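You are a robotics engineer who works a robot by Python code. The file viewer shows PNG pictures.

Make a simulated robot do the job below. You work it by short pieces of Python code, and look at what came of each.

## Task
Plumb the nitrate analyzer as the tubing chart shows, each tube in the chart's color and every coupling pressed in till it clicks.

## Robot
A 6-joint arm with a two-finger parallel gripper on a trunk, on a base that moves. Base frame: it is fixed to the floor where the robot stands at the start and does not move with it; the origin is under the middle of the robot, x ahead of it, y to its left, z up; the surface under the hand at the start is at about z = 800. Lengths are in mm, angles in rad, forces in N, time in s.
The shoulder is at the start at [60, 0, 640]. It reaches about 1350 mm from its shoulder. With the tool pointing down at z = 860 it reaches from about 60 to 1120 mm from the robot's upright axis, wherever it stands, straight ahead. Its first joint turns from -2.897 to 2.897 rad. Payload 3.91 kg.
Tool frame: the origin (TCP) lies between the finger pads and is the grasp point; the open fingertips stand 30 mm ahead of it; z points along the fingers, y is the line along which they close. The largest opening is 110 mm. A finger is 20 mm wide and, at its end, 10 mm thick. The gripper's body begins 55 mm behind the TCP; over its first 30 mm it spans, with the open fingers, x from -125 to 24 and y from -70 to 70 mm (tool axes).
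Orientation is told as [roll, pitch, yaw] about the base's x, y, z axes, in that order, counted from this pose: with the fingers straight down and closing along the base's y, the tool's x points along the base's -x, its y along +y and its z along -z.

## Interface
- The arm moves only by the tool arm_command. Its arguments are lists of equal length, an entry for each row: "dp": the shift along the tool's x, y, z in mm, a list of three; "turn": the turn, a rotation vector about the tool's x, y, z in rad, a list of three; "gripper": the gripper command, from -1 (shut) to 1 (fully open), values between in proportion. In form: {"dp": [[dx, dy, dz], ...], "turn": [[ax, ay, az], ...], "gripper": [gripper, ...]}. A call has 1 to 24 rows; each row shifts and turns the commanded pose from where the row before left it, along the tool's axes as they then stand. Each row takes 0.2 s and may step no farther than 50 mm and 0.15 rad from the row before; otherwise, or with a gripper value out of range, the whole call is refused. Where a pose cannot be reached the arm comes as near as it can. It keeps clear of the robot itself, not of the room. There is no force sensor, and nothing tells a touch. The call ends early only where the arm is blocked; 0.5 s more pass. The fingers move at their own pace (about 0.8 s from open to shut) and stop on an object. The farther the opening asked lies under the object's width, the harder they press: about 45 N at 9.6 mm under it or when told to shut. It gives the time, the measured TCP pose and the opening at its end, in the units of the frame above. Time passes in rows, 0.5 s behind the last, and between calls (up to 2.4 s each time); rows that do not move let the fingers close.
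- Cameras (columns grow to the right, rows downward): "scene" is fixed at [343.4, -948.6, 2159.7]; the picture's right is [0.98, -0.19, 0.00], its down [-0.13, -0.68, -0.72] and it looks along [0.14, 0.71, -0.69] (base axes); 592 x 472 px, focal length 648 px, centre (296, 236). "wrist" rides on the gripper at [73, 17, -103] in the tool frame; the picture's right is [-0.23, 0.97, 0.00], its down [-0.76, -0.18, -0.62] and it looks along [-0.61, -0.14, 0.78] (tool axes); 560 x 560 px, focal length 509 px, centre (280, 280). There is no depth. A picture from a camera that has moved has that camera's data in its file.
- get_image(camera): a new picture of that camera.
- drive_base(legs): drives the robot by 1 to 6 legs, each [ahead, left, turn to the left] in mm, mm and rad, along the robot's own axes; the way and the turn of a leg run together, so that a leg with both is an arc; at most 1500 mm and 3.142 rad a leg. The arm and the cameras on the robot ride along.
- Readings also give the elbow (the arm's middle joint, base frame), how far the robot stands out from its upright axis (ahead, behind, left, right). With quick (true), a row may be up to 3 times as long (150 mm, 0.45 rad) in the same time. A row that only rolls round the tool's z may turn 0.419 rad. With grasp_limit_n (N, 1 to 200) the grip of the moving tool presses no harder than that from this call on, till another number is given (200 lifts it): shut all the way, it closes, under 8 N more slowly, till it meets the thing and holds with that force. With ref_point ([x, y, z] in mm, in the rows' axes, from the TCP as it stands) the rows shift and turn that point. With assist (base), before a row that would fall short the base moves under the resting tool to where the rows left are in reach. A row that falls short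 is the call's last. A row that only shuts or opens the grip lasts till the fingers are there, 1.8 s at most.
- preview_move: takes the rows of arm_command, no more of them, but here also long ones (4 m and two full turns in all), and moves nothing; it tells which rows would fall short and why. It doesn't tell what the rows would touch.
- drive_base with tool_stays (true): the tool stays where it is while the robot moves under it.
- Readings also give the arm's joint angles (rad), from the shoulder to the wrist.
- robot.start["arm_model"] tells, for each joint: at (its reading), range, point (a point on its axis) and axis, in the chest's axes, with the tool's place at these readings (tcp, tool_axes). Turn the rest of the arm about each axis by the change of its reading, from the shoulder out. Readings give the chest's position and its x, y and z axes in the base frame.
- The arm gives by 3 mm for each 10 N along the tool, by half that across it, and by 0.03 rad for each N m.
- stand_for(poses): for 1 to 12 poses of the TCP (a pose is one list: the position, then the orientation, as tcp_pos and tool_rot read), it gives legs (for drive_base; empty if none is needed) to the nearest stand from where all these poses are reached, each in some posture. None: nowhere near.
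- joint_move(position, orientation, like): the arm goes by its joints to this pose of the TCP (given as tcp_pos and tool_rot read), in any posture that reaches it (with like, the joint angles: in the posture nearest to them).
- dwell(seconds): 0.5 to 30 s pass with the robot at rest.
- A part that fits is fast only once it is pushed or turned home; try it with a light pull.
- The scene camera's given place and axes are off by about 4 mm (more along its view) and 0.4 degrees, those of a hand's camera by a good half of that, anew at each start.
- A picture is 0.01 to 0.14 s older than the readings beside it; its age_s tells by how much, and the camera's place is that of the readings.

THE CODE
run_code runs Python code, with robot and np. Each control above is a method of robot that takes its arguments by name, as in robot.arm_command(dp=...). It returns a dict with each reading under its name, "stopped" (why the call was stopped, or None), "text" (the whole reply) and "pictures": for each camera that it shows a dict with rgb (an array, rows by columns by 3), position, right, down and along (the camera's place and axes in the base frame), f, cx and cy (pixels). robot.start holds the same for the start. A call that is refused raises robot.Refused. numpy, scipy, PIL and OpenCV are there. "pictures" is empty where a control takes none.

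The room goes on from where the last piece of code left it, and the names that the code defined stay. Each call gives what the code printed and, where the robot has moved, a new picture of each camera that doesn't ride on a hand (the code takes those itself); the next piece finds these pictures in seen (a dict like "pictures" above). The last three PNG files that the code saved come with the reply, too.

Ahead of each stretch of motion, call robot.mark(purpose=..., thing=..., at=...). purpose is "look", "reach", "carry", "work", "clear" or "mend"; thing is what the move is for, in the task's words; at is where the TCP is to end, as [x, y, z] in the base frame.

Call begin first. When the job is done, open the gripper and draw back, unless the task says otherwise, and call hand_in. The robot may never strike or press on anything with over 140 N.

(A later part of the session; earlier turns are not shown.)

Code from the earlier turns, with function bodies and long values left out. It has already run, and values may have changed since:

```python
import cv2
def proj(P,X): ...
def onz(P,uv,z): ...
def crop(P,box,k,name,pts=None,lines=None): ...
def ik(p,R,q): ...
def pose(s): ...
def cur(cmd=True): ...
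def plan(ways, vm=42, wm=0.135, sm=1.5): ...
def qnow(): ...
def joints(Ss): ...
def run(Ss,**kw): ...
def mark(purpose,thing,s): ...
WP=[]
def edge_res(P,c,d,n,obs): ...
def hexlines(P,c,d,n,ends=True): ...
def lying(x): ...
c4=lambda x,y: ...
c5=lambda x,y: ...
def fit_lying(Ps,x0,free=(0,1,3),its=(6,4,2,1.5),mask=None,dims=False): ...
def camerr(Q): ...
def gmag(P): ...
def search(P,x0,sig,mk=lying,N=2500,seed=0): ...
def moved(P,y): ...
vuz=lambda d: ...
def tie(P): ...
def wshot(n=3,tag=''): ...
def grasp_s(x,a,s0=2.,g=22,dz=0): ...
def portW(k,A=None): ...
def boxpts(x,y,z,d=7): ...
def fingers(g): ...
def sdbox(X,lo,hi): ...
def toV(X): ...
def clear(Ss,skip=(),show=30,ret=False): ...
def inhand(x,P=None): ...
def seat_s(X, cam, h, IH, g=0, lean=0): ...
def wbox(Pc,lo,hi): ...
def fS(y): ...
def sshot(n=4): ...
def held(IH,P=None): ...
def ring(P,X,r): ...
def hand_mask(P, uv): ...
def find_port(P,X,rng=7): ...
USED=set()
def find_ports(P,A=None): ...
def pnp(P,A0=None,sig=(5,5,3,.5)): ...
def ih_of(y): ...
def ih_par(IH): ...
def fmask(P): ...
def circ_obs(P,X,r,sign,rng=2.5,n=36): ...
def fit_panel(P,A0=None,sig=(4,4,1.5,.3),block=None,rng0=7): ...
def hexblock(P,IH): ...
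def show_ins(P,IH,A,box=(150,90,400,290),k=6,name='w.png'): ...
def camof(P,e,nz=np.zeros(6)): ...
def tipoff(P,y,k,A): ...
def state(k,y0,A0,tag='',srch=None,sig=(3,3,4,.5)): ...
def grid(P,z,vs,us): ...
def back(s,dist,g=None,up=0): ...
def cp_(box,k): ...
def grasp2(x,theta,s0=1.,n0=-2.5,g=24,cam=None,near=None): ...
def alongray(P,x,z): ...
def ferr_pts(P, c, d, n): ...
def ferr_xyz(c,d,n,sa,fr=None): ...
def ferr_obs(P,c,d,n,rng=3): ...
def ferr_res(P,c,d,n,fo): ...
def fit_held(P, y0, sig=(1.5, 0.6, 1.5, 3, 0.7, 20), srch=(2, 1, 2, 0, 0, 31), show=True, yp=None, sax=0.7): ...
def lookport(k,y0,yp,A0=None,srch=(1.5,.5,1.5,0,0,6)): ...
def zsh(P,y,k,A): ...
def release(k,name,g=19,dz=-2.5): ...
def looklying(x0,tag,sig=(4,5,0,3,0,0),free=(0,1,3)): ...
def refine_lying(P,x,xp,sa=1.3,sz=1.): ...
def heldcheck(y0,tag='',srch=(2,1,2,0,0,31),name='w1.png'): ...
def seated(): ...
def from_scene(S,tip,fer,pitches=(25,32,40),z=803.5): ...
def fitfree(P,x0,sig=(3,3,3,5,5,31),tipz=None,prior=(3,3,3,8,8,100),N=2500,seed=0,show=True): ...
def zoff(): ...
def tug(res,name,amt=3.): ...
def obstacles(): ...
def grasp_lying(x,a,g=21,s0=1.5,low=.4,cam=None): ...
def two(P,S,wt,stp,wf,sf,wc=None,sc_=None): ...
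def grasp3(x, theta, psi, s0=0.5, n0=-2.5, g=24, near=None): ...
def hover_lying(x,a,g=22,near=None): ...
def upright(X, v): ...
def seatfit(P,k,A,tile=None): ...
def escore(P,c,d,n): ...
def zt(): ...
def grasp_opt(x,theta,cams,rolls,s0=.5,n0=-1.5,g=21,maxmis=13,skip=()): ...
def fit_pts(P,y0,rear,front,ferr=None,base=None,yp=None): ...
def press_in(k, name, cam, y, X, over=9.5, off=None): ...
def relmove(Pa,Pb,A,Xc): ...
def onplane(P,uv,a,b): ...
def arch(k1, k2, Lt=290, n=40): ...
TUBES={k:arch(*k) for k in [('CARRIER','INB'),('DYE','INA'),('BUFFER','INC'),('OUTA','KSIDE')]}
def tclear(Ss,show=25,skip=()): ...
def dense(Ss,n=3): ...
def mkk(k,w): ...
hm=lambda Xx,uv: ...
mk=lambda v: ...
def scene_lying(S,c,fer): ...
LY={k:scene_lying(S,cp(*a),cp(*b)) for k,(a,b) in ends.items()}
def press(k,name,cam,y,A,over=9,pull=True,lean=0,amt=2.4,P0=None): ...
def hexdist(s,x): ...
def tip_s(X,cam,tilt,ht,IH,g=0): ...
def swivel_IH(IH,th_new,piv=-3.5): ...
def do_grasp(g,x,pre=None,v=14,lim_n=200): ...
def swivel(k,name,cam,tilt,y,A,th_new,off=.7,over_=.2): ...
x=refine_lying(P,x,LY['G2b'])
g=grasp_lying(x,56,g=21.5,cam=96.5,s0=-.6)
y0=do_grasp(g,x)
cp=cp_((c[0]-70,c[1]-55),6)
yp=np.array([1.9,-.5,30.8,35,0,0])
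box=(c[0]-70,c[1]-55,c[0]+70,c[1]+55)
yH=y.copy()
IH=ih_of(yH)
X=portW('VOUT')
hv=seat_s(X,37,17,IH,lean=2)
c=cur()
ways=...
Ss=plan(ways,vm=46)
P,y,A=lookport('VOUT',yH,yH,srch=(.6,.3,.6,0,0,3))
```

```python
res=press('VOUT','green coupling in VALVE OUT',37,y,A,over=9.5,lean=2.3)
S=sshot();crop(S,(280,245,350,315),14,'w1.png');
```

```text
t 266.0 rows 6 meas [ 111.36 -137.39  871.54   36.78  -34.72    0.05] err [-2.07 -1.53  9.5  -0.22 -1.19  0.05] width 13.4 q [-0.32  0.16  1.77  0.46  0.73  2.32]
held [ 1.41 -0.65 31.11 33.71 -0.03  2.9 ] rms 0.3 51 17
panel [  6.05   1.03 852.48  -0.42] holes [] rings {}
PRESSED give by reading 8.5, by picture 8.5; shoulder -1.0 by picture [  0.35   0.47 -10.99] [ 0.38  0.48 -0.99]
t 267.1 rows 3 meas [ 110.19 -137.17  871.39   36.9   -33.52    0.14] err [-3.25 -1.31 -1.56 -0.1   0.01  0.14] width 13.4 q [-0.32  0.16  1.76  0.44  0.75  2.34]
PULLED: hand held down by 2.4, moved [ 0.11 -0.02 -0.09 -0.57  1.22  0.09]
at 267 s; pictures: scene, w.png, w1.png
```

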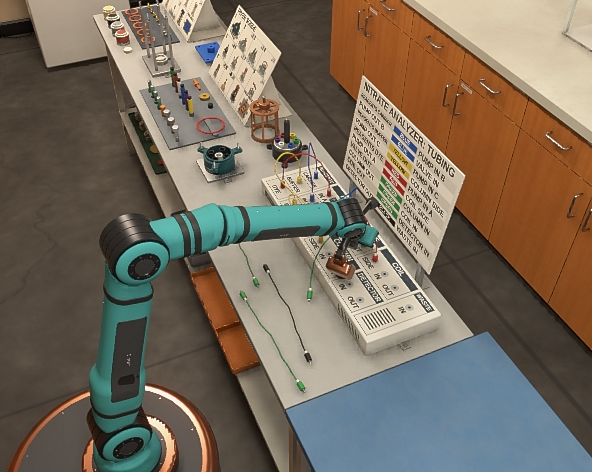

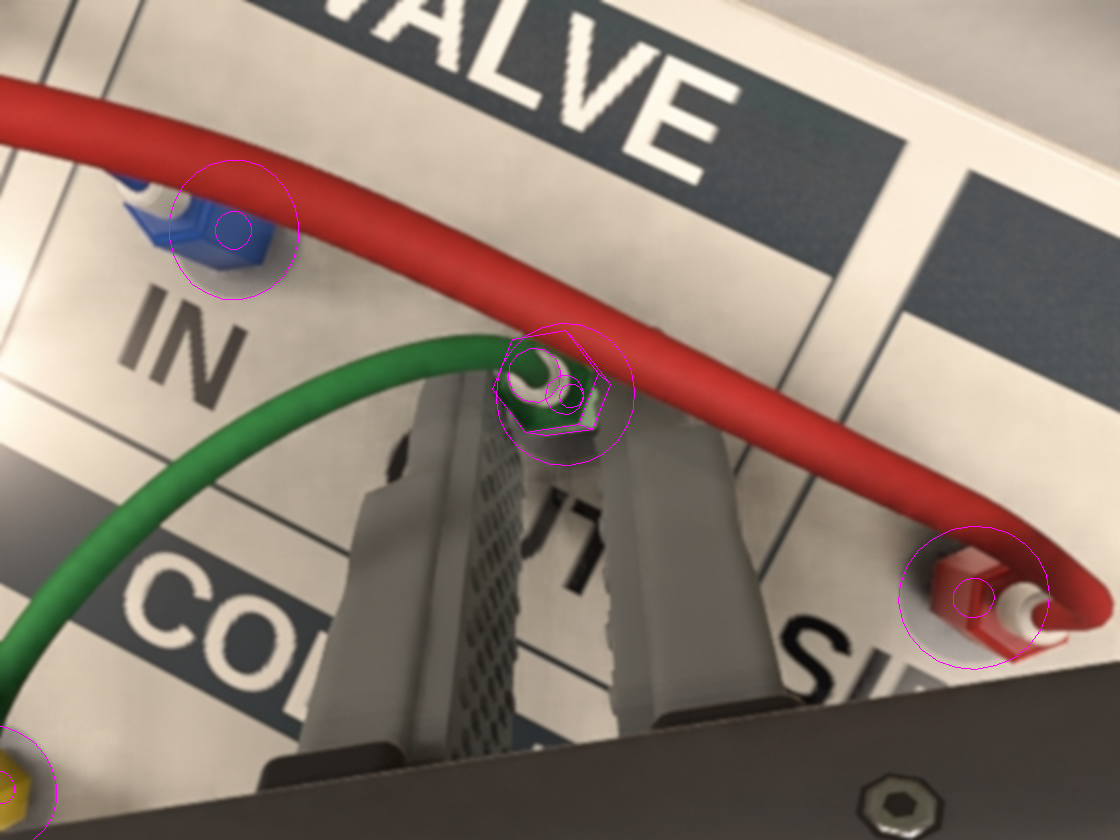

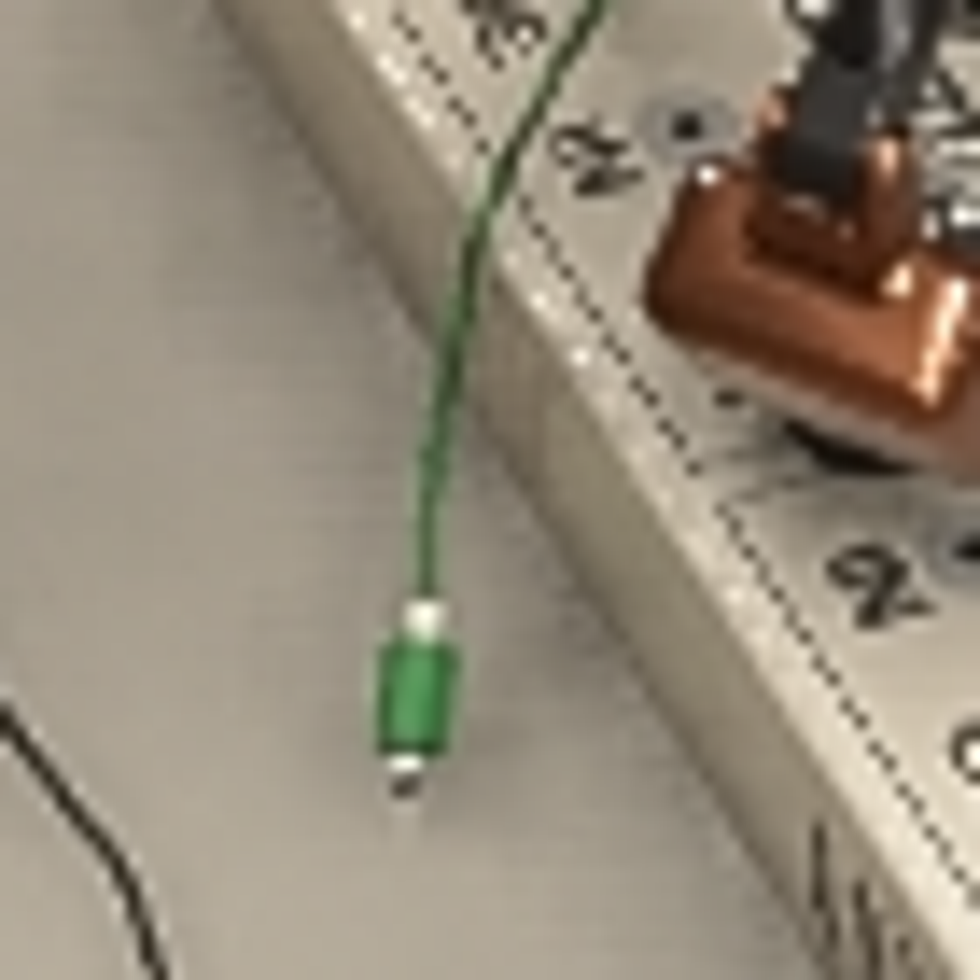

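```python
USED.add('VOUT');seated()
cp=cp_((280,245),14);c_=from_scene(S,cp(403,790),cp(424,600),pitches=(20,30,40,50),z=803)
x0=c_[1].copy();x0[2]-=1
for th in(38,44):
    g=grasp2(x0,th,s0=-.5,n0=-2,g=22,near=37);print(g,np.round(ik(*pose(g),qnow()),2),clear([g],show=25,ret=True))
for th in(38,44):
    IH=ih_of([1,-.55,29.5,th,0,0])
    for cam in(30,36,42,50):
        s_=seat_s(portW('CIN'),cam,0,IH);print(th,cam,np.round(ik(*pose(s_),qnow()),2),clear([s_],show=14,ret=True))
```

```text
[ -85.83 -204.62  809.64  239.01   20.      0.  ] len 40.2
[ -86.54 -206.27  813.31  238.18   30.      0.  ] len 37.8
[ -87.6  -208.47  816.45  237.13   40.      0.  ] len 37.3
[ -88.76 -210.76  818.69  235.84   50.      0.  ] len 38.1
[ -85.78 -205.05  810.83   58.18   22.      0.     22.  ] [-0.46  0.13  1.88 -0.27  1.41  2.44] [(6.1, 'fing', 'table', 0), (7.7, 'fing', 'analyzer', 0), (15.0, 'cam', 'CSIDE', 0), (19.6, 'palm', 'analyzer', 0)]
[ -85.78 -205.05  810.83   58.18   16.      0.     22.  ] [-0.43  0.1   1.9  -0.21  1.34  2.4 ] [(7.1, 'fing', 'table', 0), (11.4, 'fing', 'analyzer', 0), (24.9, 'palm', 'analyzer', 0)]
38 30 [-0.36 -0.03  2.01  0.44  0.57  2.46] [(3.2, 'fing', 'analyzer', 0)]
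38 36 [-0.34 -0.02  2.    0.54  0.63  2.27] [(3.2, 'fing', 'analyzer', 0)]
38 42 [-0.32 -0.    1.99  0.61  0.7   2.11] [(3.2, 'fing', 'analyzer', 0)]
38 50 [-0.29  0.02  1.96  0.68  0.79  1.94] [(3.2, 'fing', 'analyzer', 0), (12.8, 'copper', 'analyzer', 0)]
44 30 [-0.35 -0.05  2.06  0.63  0.48  2.28] [(2.4, 'fing', 'analyzer', 0)]
44 36 [-0.32 -0.03  2.05  0.73  0.55  2.09] [(2.4, 'fing', 'analyzer', 0)]
44 42 [-0.3  -0.02  2.03  0.8   0.64  1.94] [(2.4, 'fing', 'analyzer', 0)]
44 50 [-0.27  0.01  2.    0.85  0.75  1.78] [(2.4, 'fing', 'analyzer', 0), (4.9, 'copper', 'analyzer', 0)]
at 267 s; pictures: none, as the robot has not moved
```

```python
g=grasp2(x0,40,s0=-.5,n0=-2,g=22,near=37);h=back(g,34)
so=cur();so[2]-=2.4;so[6]=19
ways=[np.r_[back(so,22),14],np.r_[back(so,46,22),30],[20,-195,945,44,-14,0,22],[-58,-190,920,56,12,0,22],np.r_[back(g,65),36],np.r_[h,24]]
Ss=plan(ways);print(len(Ss),np.abs(joints(Ss)).max(0));clear(dense(Ss)[6:]);tclear(dense(Ss)[3:])
so=release('VOUT','green coupling in VALVE OUT',g=19,dz=-2.4)
mark('reach','green tube, free coupling',g)
run(plan(ways))
P=wshot(tag='hovG2a');crop(P,(0,0,560,420),2,'w.png',lines=hexlines(P,*lying(x0)))
x=fitfree(P,x0,sig=(3,3,2,5,7,31),tipz=zt())
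```

```text
14 [0.47 0.16 1.83 0.44 1.5  2.42]
clear: [(3.8, 'fing', 'VOUT', 0), (8.9, 'fing', 'analyzer', 34), (25.4, 'fing', 'KSIDE', 0), (26.3, 'copper', 'analyzer', 0)]
tubes: [(1.1, 'cam', 'OUTC', 34), (14.7, 'fing', 'OUTA', 5), (15.8, 'palm', 'OUTA', 0)]
t 267.8 rows 2 meas [ 110.71 -137.52  870.72   36.89  -33.63    0.29] err [-2.73 -1.66  0.17 -0.11 -0.1   0.29] width 19.2 q [-0.32  0.16  1.76  0.45  0.75  2.33]
t 271.2 rows 14 meas [ -83.05 -195.83  841.75   58.05   19.65    0.05] err [-3.4  -0.66 -1.03 -0.14 -0.35  0.05] width 22.4 q [-0.46  0.11  1.83 -0.24  1.45  2.42]
free [ -84.34 -205.62  812.07  237.51   27.44    7.01] rms 0.57 68 14 score 6.31
at 271 s; pictures: scene, w.png, w1.png
```

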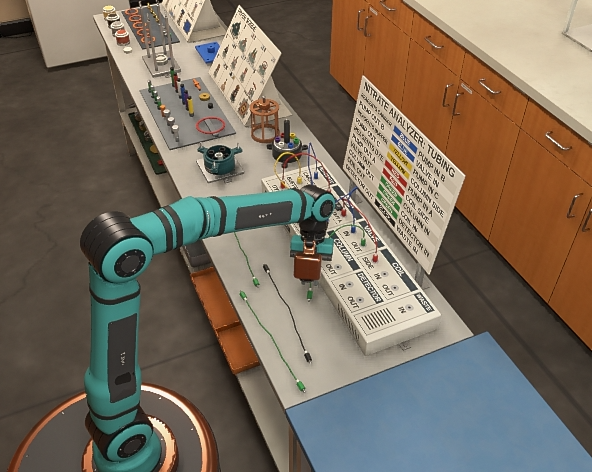

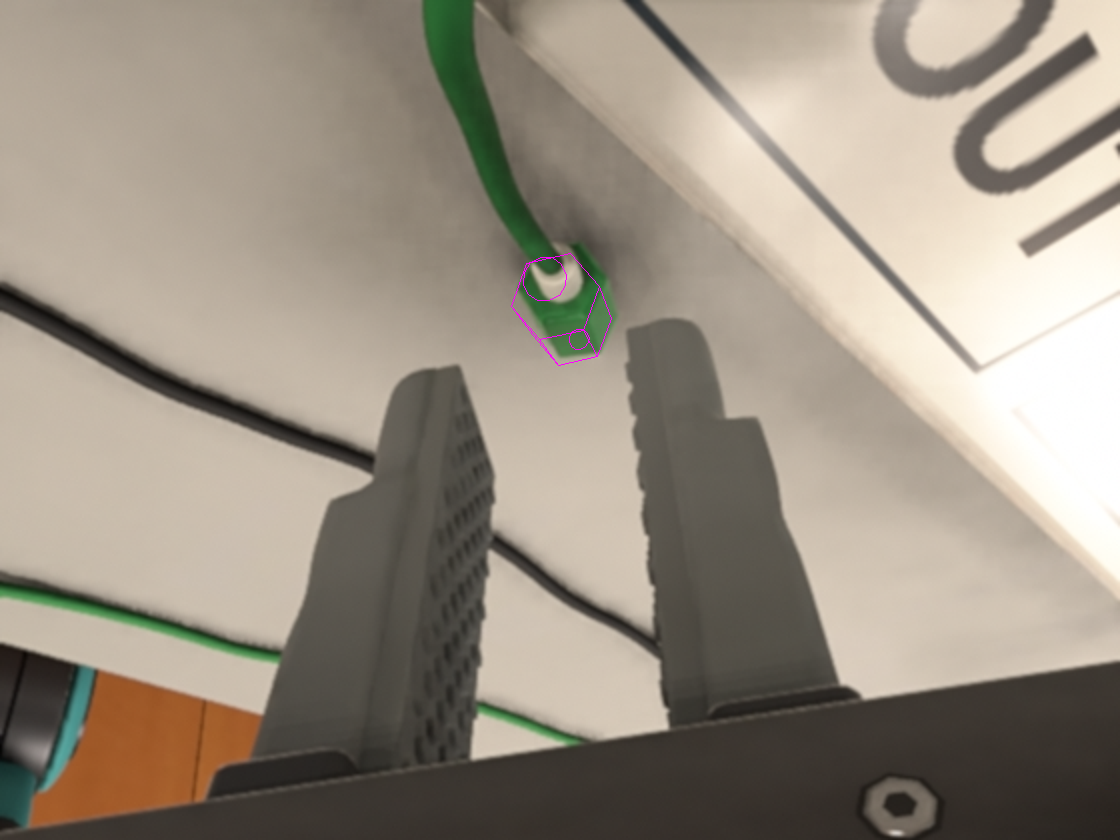

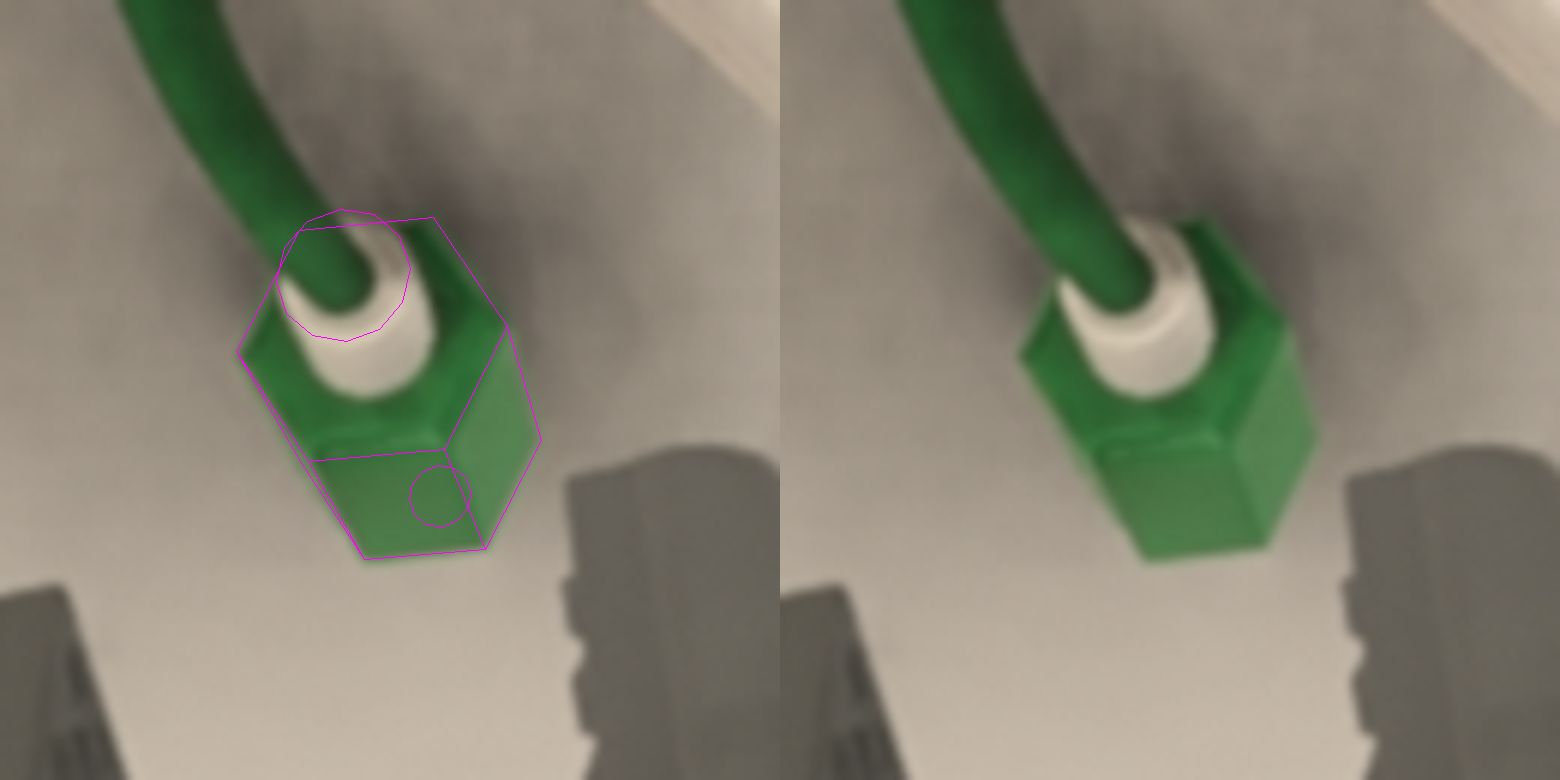

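```python
g=grasp2(x,42,s0=-.5,n0=-2,g=20.5,near=58);print(g);clear([g])
y0=do_grasp(g,x,v=14)
P,y=heldcheck(y0,'heldG2a',name='h.png',srch=(1.5,.7,1.5,2,0,31))
```

```text
[ -83.61 -204.47  810.53   57.51   20.56    0.     20.5 ]
clear: [(6.0, 'fing', 'table', 0), (6.9, 'fing', 'analyzer', 0), (18.8, 'cam', 'CSIDE', 0), (20.7, 'palm', 'analyzer', 0)]
t 273.0 rows 6 meas [ -86.17 -203.77  811.06   57.53   20.28    0.21] err [-2.56  0.69  0.53  0.02 -0.28  0.21] width 13.3 q [-0.45  0.12  1.88 -0.25  1.4   2.44]
expected [-1.82 -0.   29.03 42.    0.    7.01]
held [-2.07 -0.64 29.02 41.89  0.01  2.35] rms 0.42 45 18
at 273 s; pictures: scene, h.png
```

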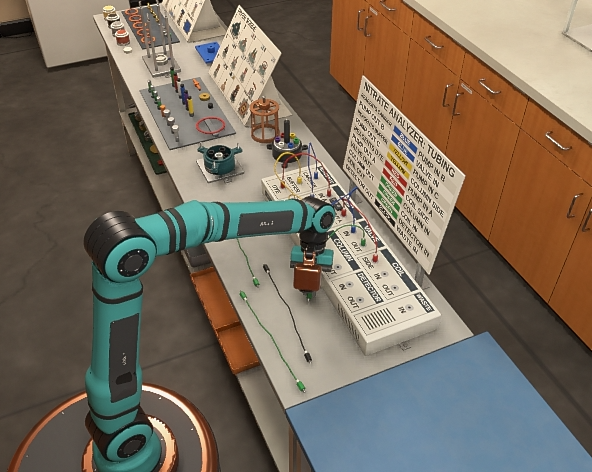

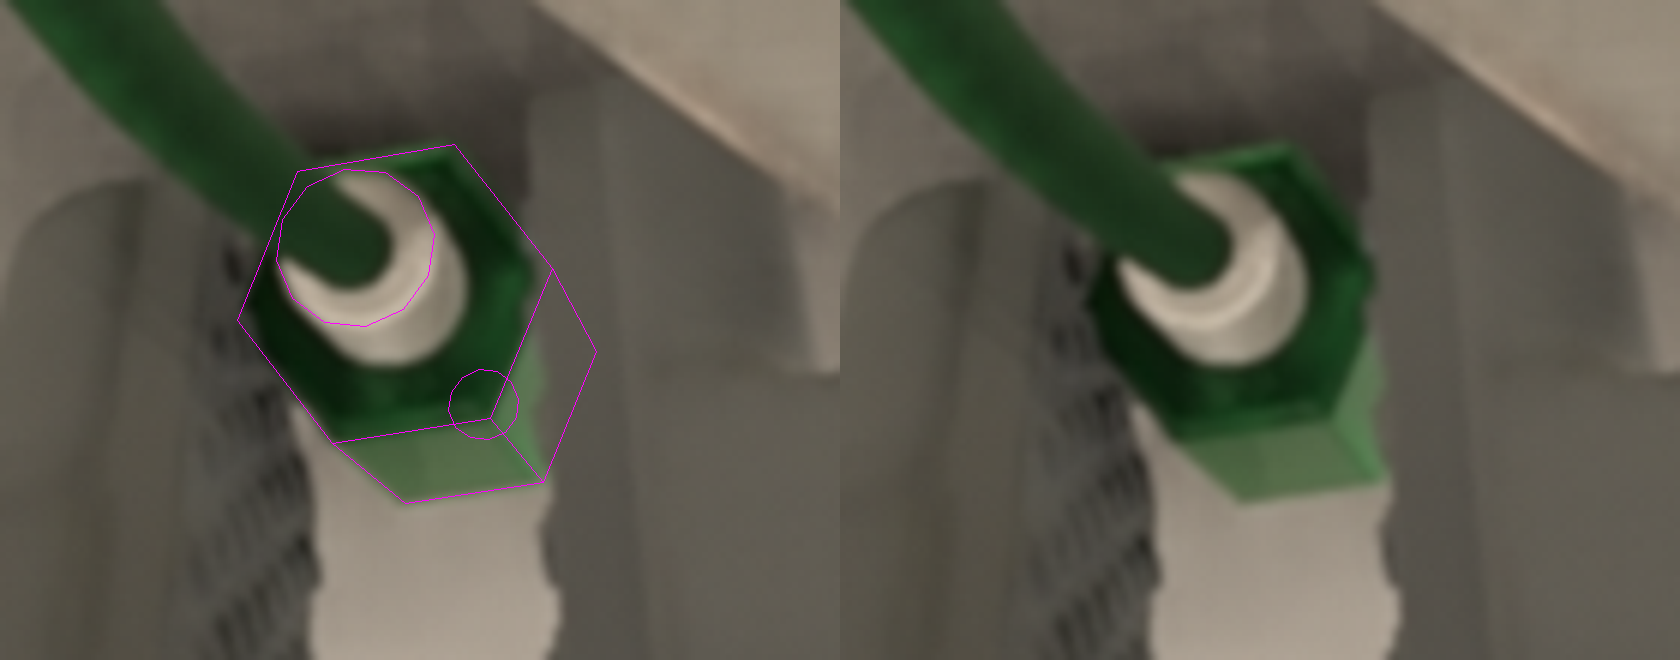

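```python
yH=y.copy();IH=ih_of(yH);X=portW('CIN');hv=seat_s(X,37,17,IH)
c=cur()
ways=[[c[0]-4,c[1],c[2]+38,57,14,0,0,28],[-66,-190,900,50,-12,0,0],[-20,-150,918,40,-36,0,0],np.r_[hv[0]-2,hv[1]-2,hv[2]+10,hv[3:],28],np.r_[hv,18]]
Ss=plan(ways);print(len(Ss),np.abs(joints(Ss)).max(0));clear(dense(Ss)[3:]);tclear(dense(Ss)[3:],show=30);clear([seat_s(X,37,0,IH)])
mark('carry','green tube to COLUMN IN',hv)
run(Ss)
P,y,A=lookport('CIN',yH,yH,srch=(.6,.3,.6,0,0,3))
```

```text
12 [0.44 0.12 2.   0.64 1.39 2.43]
clear: [(15.7, 'fing', 'analyzer', 0), (22.4, 'fing', 'table', 0), (29.2, 'fing', 'CSIDE', 32)]
tubes: [(16.0, 'cam', 'OUTC', 0)]
clear: [(4.4, 'fing', 'analyzer', 0), (27.9, 'copper', 'analyzer', 0), (29.0, 'fing', 'CSIDE', 0)]
t 275.8 rows 12 meas [   8.38 -129.9   890.25   37.06  -42.11    0.21] err [-2.41 -1.88  1.19  0.06 -0.22  0.21] width 13.3 q [-0.32 -0.04  2.    0.65  0.62  2.16]
held [-2.05 -0.69 29.15 42.13 -0.19  2.11] rms 0.42 51 18
panel [  5.84   1.82 862.85  -0.34] holes ['COUT'] rings {'CIN': (6, 11.03), 'COUT': (36, 11.05)}
tip, shoulder [-0.48 -0.52  5.07] [-0.43 -0.53 15.07]
at 276 s; pictures: scene, w.png, w1.png
```

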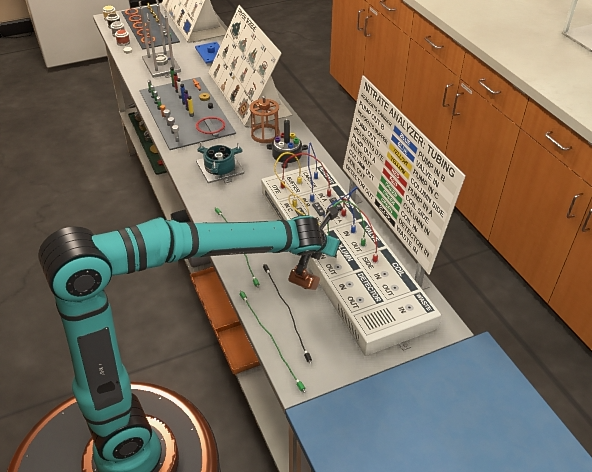

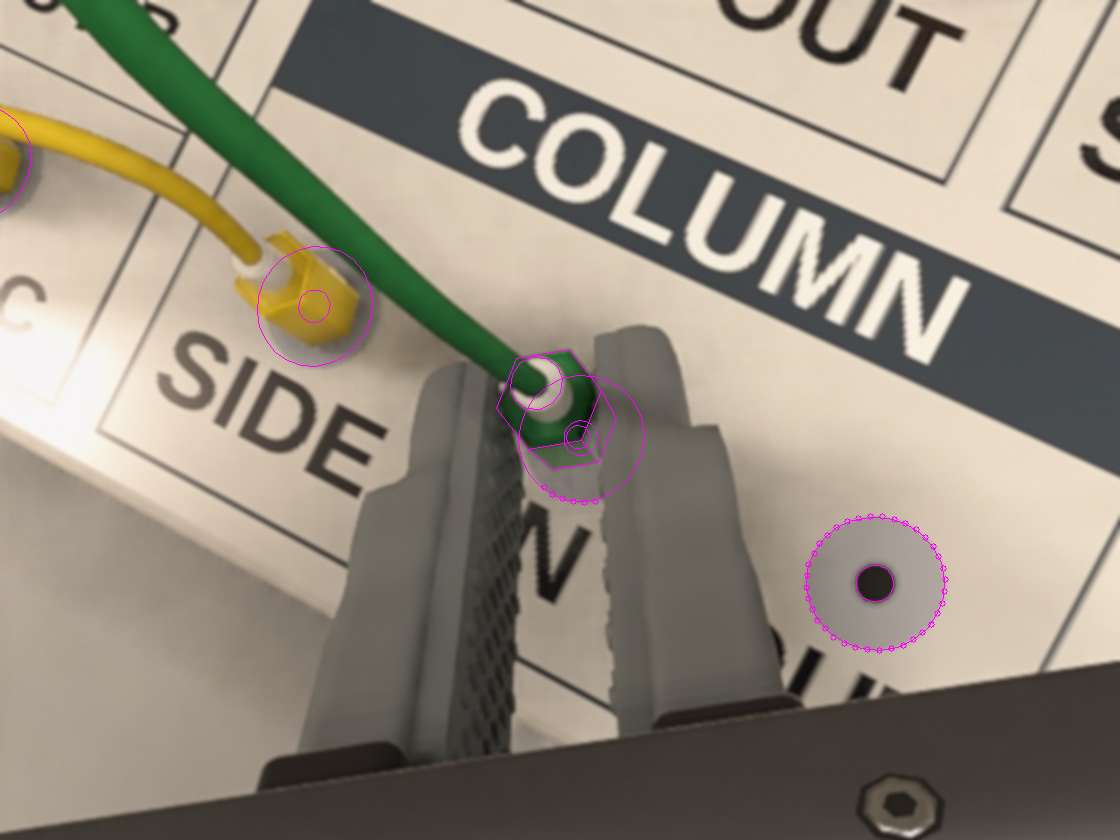

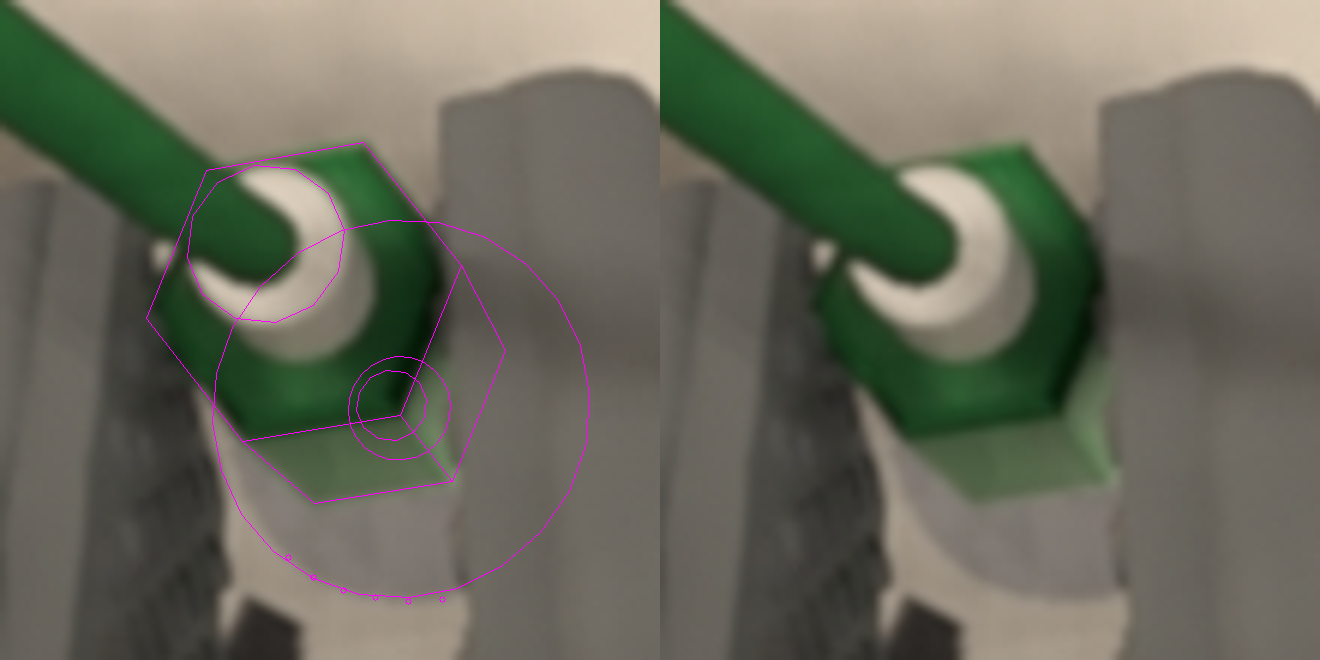

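```python
res=press('CIN','green coupling in COLUMN IN',37,y,A,over=10.5)
S=sshot();crop(S,(205,165,445,405),6,'w1.png');
```

```text
t 277.3 rows 6 meas [   8.17 -128.67  871.37   37.    -43.32   -0.17] err [-3.   -1.15  8.58 -0.   -1.19 -0.17] width 13.3 q [-0.32 -0.03  2.04  0.72  0.57  2.09]
held [-2.01 -0.64 29.16 41.49  0.21  3.96] rms 0.4 52 17
panel [  5.92   2.11 855.32  -0.33] holes ['COUT'] rings {'COUT': (36, 11.01)}
PRESSED give by reading 7.5, by picture 7.5; shoulder -3.0 by picture [  0.21  -0.26 -13.66] [ 0.1  -0.3  -3.66]
t 278.2 rows 3 meas [   8.33 -130.12  872.65   36.9   -42.4    -0.08] err [-2.85 -2.59 -0.07 -0.1  -0.27 -0.08] width 13.3 q [-0.33 -0.03  2.03  0.68  0.59  2.13]
PULLED: hand held down by 1.0, moved [ 0.12 -0.05 -0.05 -0.5   1.06  0.06]
at 278 s; pictures: scene, w.png, w1.png
```

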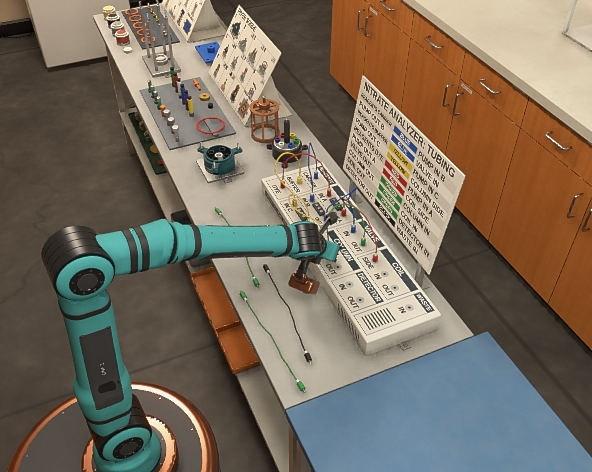

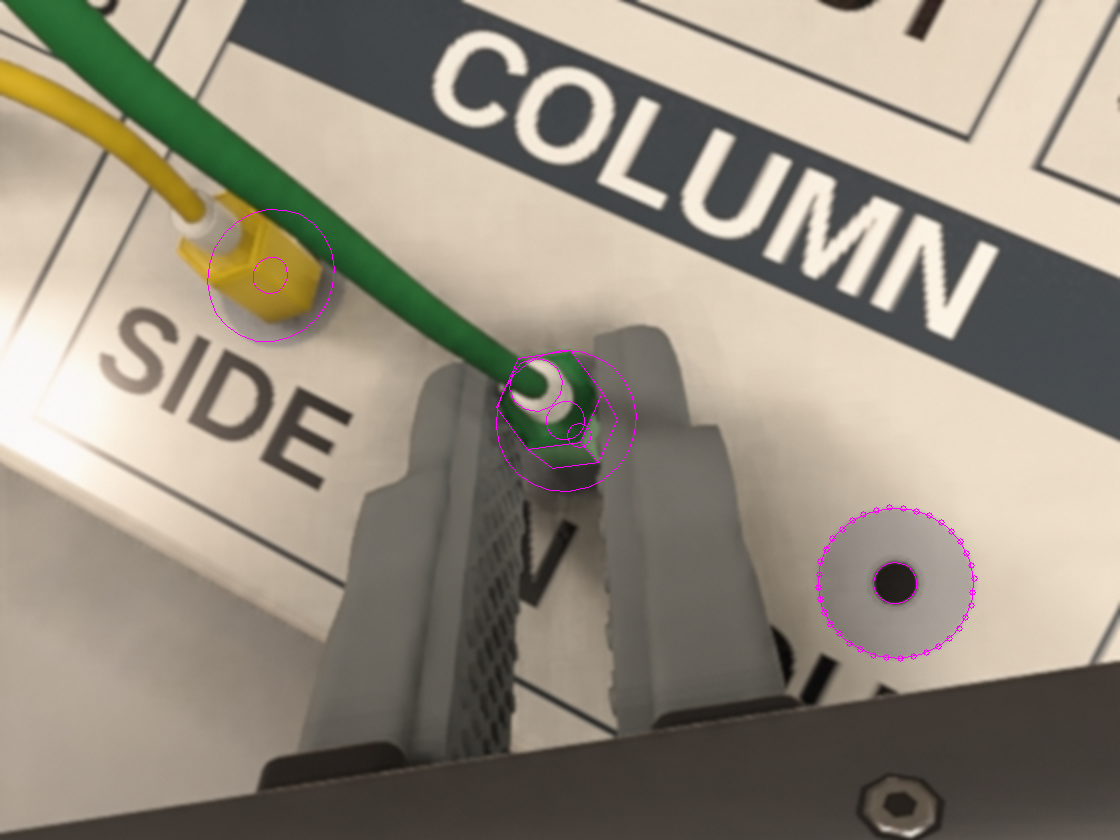

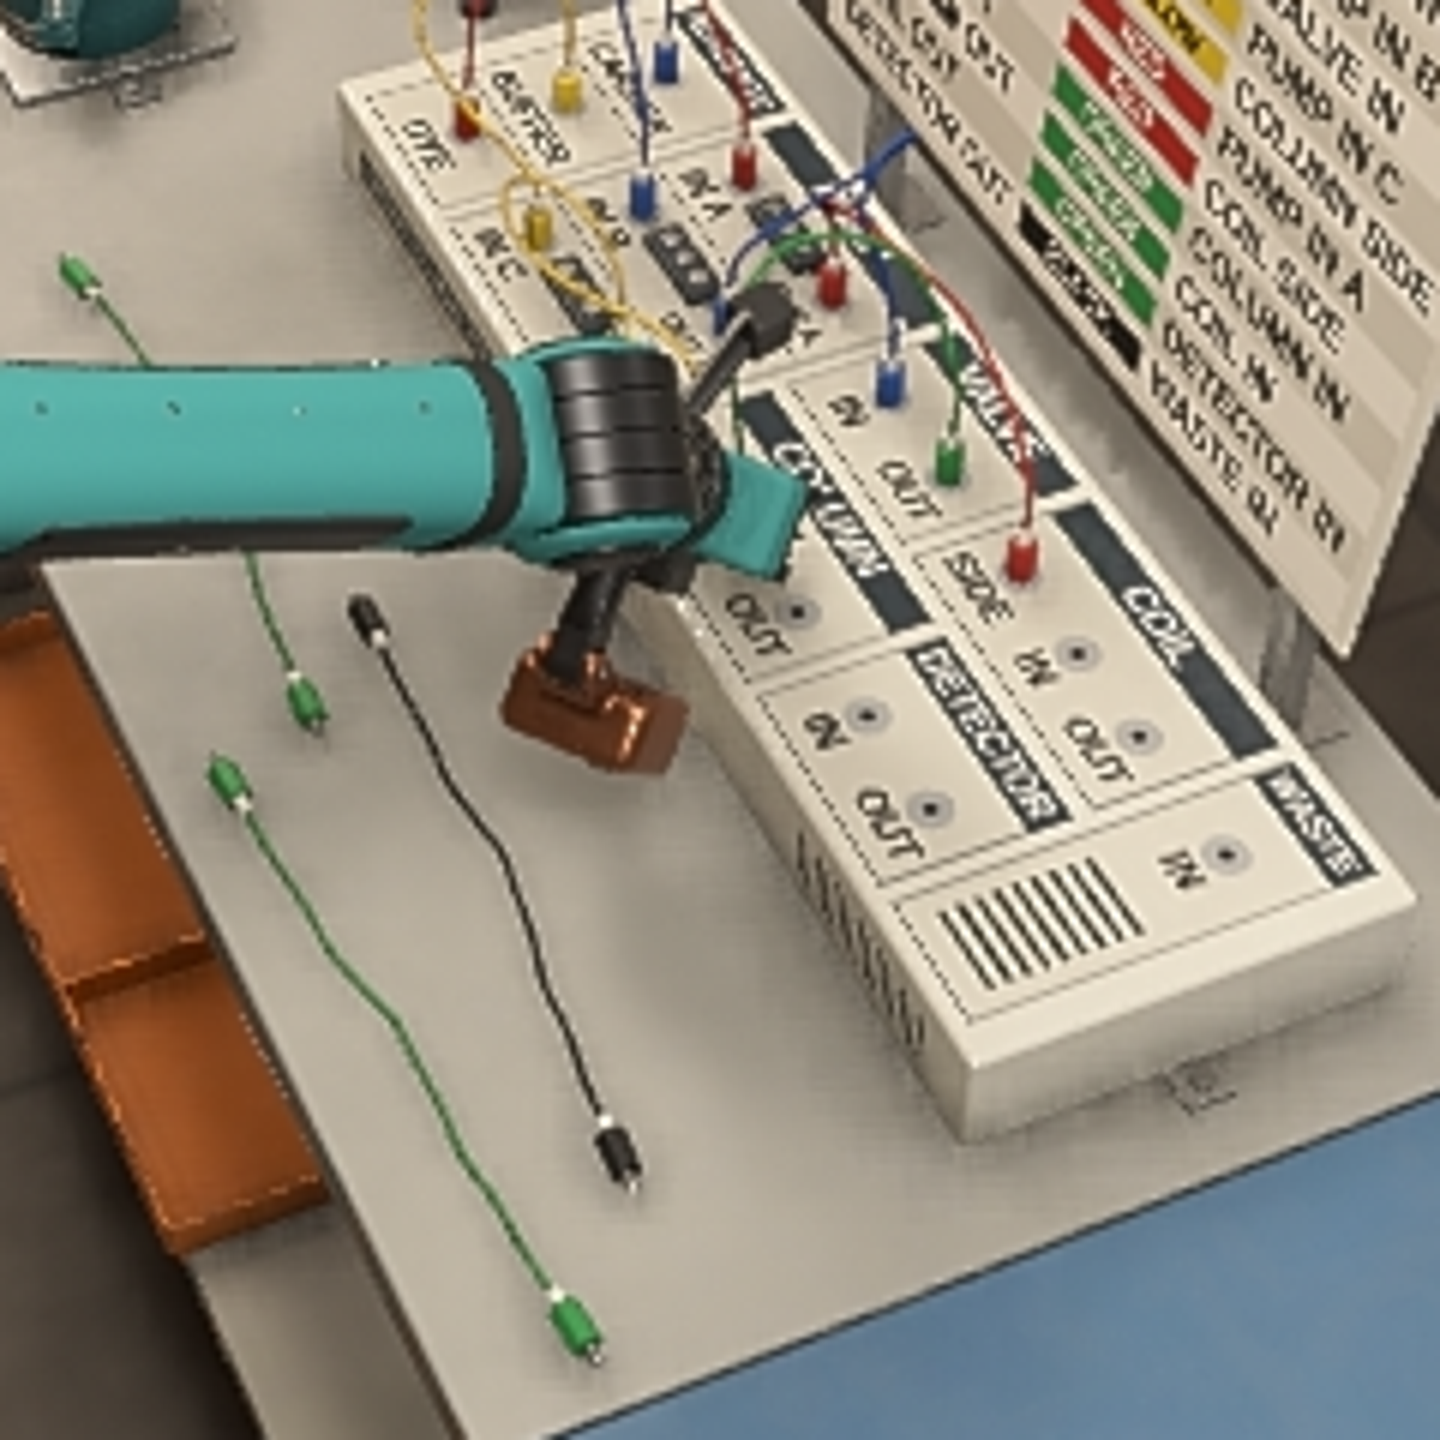

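```python
def pullsize(res,Ph):
    # true descent from the hover picture to the pull picture, against the commanded one
    A=res['A'];Pb=res['P2'];Xc=portW(res['k'],A);ga=cv2.cvtColor(Ph['rgb'],cv2.COLOR_RGB2GRAY).astype(np.float32);gb=cv2.cvtColor(Pb['rgb'],cv2.COLOR_RGB2GRAY)
    dcmd=Pb['cp']-Ph['cp']
    Pw=dict(Pb);uu,vv=np.meshgrid(np.arange(560.),np.arange(560.));Xw=onz(Pb,np.stack([uu,vv],-1),A[2]);q=proj(Ph,Xw.reshape(-1,3)).reshape(560,560,2).astype(np.float32)
    Pw['rgb']=cv2.remap(Ph['rgb'],q[...,0],q[...,1],cv2.INTER_LINEAR,borderMode=cv2.BORDER_REPLICATE)
    hm=hand_mask(Ph,q.astype(float));Pw['rgb'][hm]=Pb['rgb'][hm]
    return relmove(Pw,Pb,A,Xc)
print('hand against its command at the pull:',pullsize(res,[p for p in WP if p['tag']=='hovCIN'][0]))
cp=cp_((205,165),6)
for k,(a,b) in {'G3b':((576,1325),(557,1295)),'G3a':((228,777),(243,803)),'Kb':((617,1151),(606,1121)),'Ka':((365,614),(378,638)),'G1b':((305,703),(293,677)),'G1a':((76,272),(93,291))}.items():
    print(k,scene_lying(S,cp(*a),cp(*b))[:4],LY[k][:4])
```

```text
hand against its command at the pull: [ 0.15 -0.26 -1.57 -0.22  0.   -0.15]
G3b [-228.2  -460.49  806.6   273.46] [-228.73 -460.74  806.6   270.97]
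G3a [-251.97 -127.91  806.6    92.6 ] [-252.8  -128.91  806.6    96.5 ]
Kb [-177.   -389.79  806.6   261.51] [-176.51 -390.53  806.6   263.62]
Ka [-155.33  -57.77  806.6    89.41] [-154.89  -58.95  806.6    87.23]
G1b [-202.76  -99.6   806.6   266.53] [-201.72  -98.14  806.6   267.25]
G1a [-199.63  233.47  806.6   100.76] [-200.07  233.23  806.6   101.08]
at 278 s; pictures: none, as the robot has not moved
```

```python
USED.add('CIN');seated();TUBES[('VOUT','CIN')]=arch('VOUT','CIN')
def tractrix(Ss,e0,Rend=215):
    e=np.array(e0,float);out=[]
    for s in dense(Ss,4):
        R=np.sqrt(max(322**2-(s[2]-806)**2,0))-np.interp(s[4],[-35,55],[60,0]);d=e-s[:2];n=np.linalg.norm(d)
        if n>R: e=s[:2]+d*R/n
        out.append(e.copy())
    print('free end',np.round(np.array(out)[::max(1,len(out)//8)]).tolist(),'->',np.round(e),'distance',round(np.linalg.norm(e-Ss[-1][:2])))
x=LY['G3b'].copy();x[3]=272;g=grasp_lying(x,56.5,g=22,s0=-.5);h=g.copy();h[2]+=26;h[1]+=5
so=cur();so[2]-=1.7;so[6]=19
ways=[np.r_[back(so,22),14],back(so,48,22,10),[-110,-270,925,60,0,0,22],[-215,-420,875,88,47,0,22],np.r_[h,24]]
Ss=plan(ways);print(len(Ss),np.abs(joints(Ss)).max(0));clear(dense(Ss)[6:]);tclear(dense(Ss)[3:]);clear([g]);print(ik(*pose(g),joints(Ss)[-1]))
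so=release('CIN','green coupling in COLUMN IN',g=19,dz=-1.7)
mark('reach','green tube, right coupling',g)
run(plan(ways))
P,x=looklying(x,'hovG3b')
```

```text
20 [0.32 0.18 2.33 1.07 1.42 2.21]
clear: [(6.8, 'fing', 'CIN', 0), (25.1, 'fing', 'analyzer', 0), (25.1, 'fing', 'table', 53)]
tubes: [(6.4, 'fing', 'VOUT', 0)]
clear: [(-0.9, 'fing', 'table', 0), (4.0, 'cam', 'table', 0), (21.9, 'palm', 'Kb', 0), (24.0, 'fing', 'Kb', 0)]
[-0.26 -0.14  2.36 -1.09  1.23  2.14]
t 278.8 rows 2 meas [   6.48 -130.21  870.23   36.91  -42.63    0.04] err [-4.69 -2.69 -0.79 -0.09 -0.5   0.04] width 19.1 q [-0.33 -0.03  2.03  0.69  0.58  2.12]
t 283.4 rows 20 meas [-233.15 -456.26  833.26   91.8    56.55   -0.22] err [-4.4  -1.03 -1.19 -0.2   0.05 -0.22] width 22.0 q [-0.27 -0.17  2.33 -1.06  1.26  2.09]
lying [-225.39 -465.7   806.6   274.33    0.      0.  ] 0.52 61 from [-228.73 -460.74  806.6   272.  ]
at 283 s; pictures: scene, w.png
```

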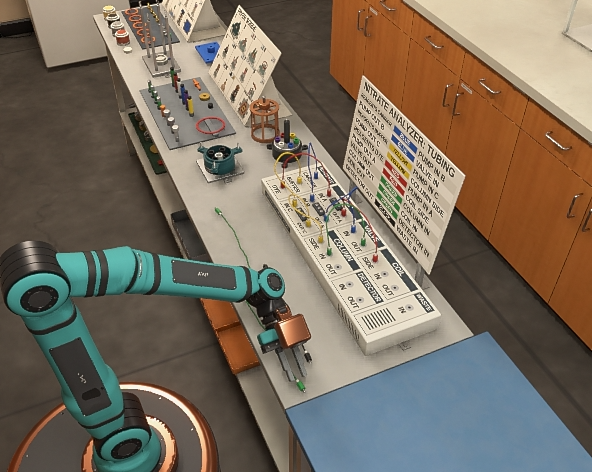

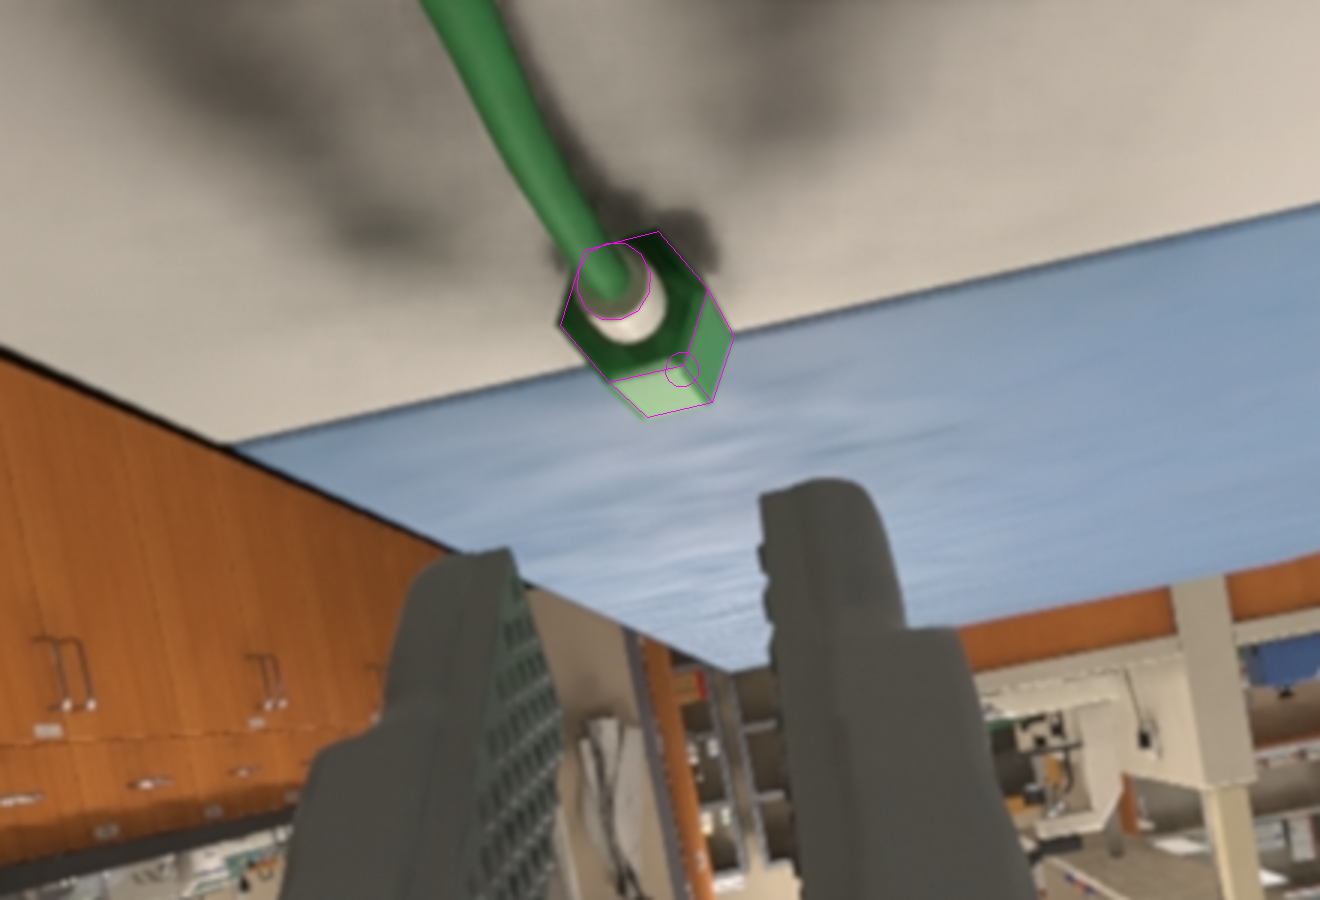

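```python
xp=LY['G3b'].copy();xp[:2]+=[3,.5];xp[3]=274
x=refine_lying(P,x,xp,sa=1.5,sz=2.)
g=grasp_lying(x,56.5,g=21.5,s0=-.6);print(g,zt());clear([g]);crop(P,(180,40,380,200),6,'w1.png',lines=hexlines(P,*lying(x)));
```

```text
refined [-225.33 -461.31  807.58  274.5 ]
[-225.37 -460.71  809.44   94.5    56.5     0.     21.5 ] 802.1343581926766
clear: [(0.1, 'fing', 'table', 0), (5.0, 'cam', 'table', 0), (22.8, 'palm', 'Kb', 0), (23.1, 'fing', 'Kb', 0)]
at 283 s; pictures: w1.png
```

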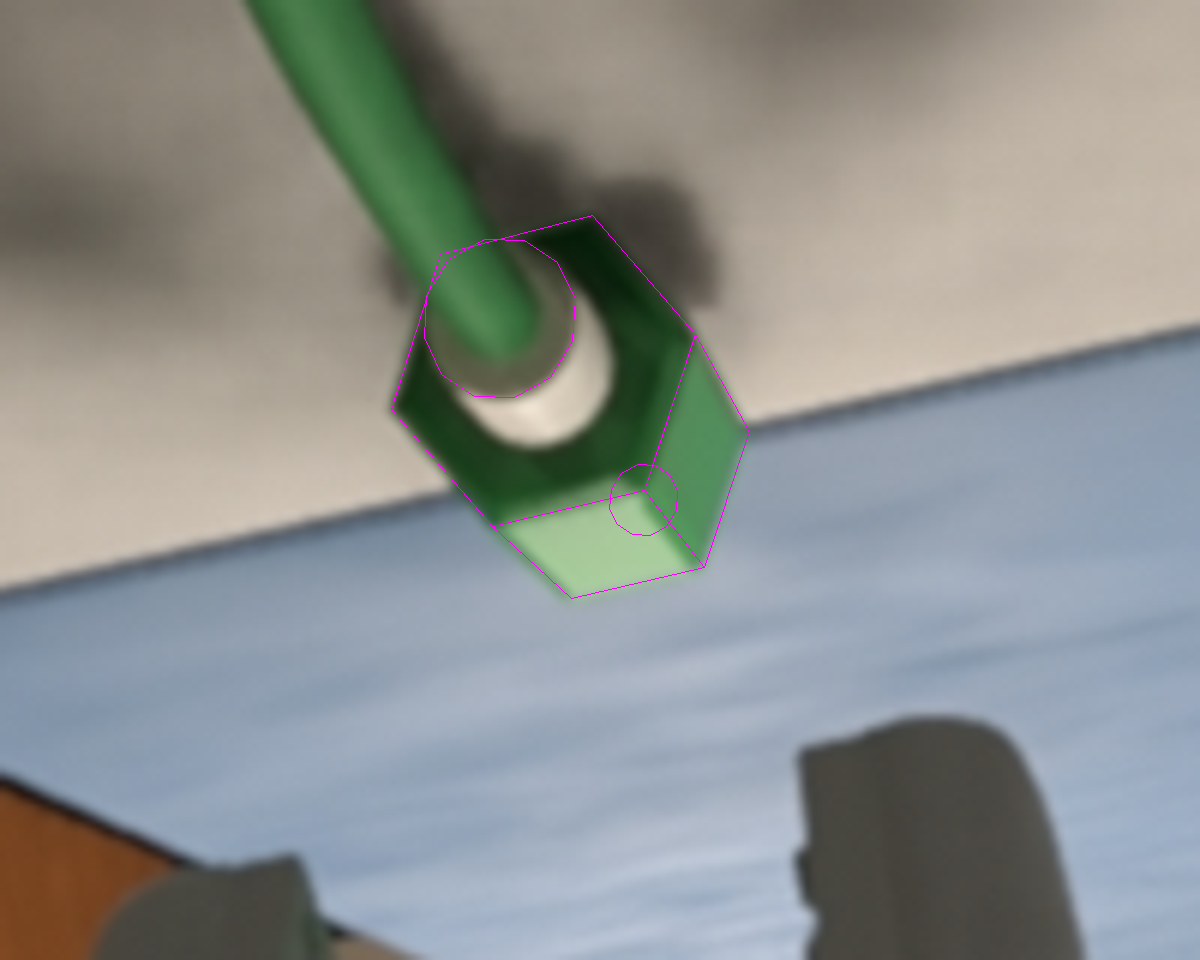

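```python
y0=do_grasp(g,x)
P=wshot(tag='heldG3b');y0=np.array(y0);y0[1]=-.55;y0[3]+=1.2
y=fit_held(P,y0,sig=(1.5,.6,1.5,2,.7,20),srch=(1.2,.5,1.2,0,0,5),yp=y0)
c=proj(P,held(ih_of(y),P)[0]).astype(int);box=(c[0]-70,c[1]-55,c[0]+70,c[1]+55);crop(P,box,8,'w1.png',lines=hexlines(P,*held(ih_of(y),P)));
```

```text
t 285.2 rows 6 meas [-229.21 -460.36  809.34   94.32   56.49    0.13] err [-3.83  0.35 -0.1  -0.19 -0.01  0.13] width 13.1 q [-0.26 -0.15  2.37 -1.1   1.2   2.12]
expected [ 1.22  0.   31.52 33.5   0.   -0.  ]
held [ 1.11 -1.15 31.25 31.5  -2.03  1.68] rms 0.45 55 16
at 285 s; pictures: scene, w1.png
```

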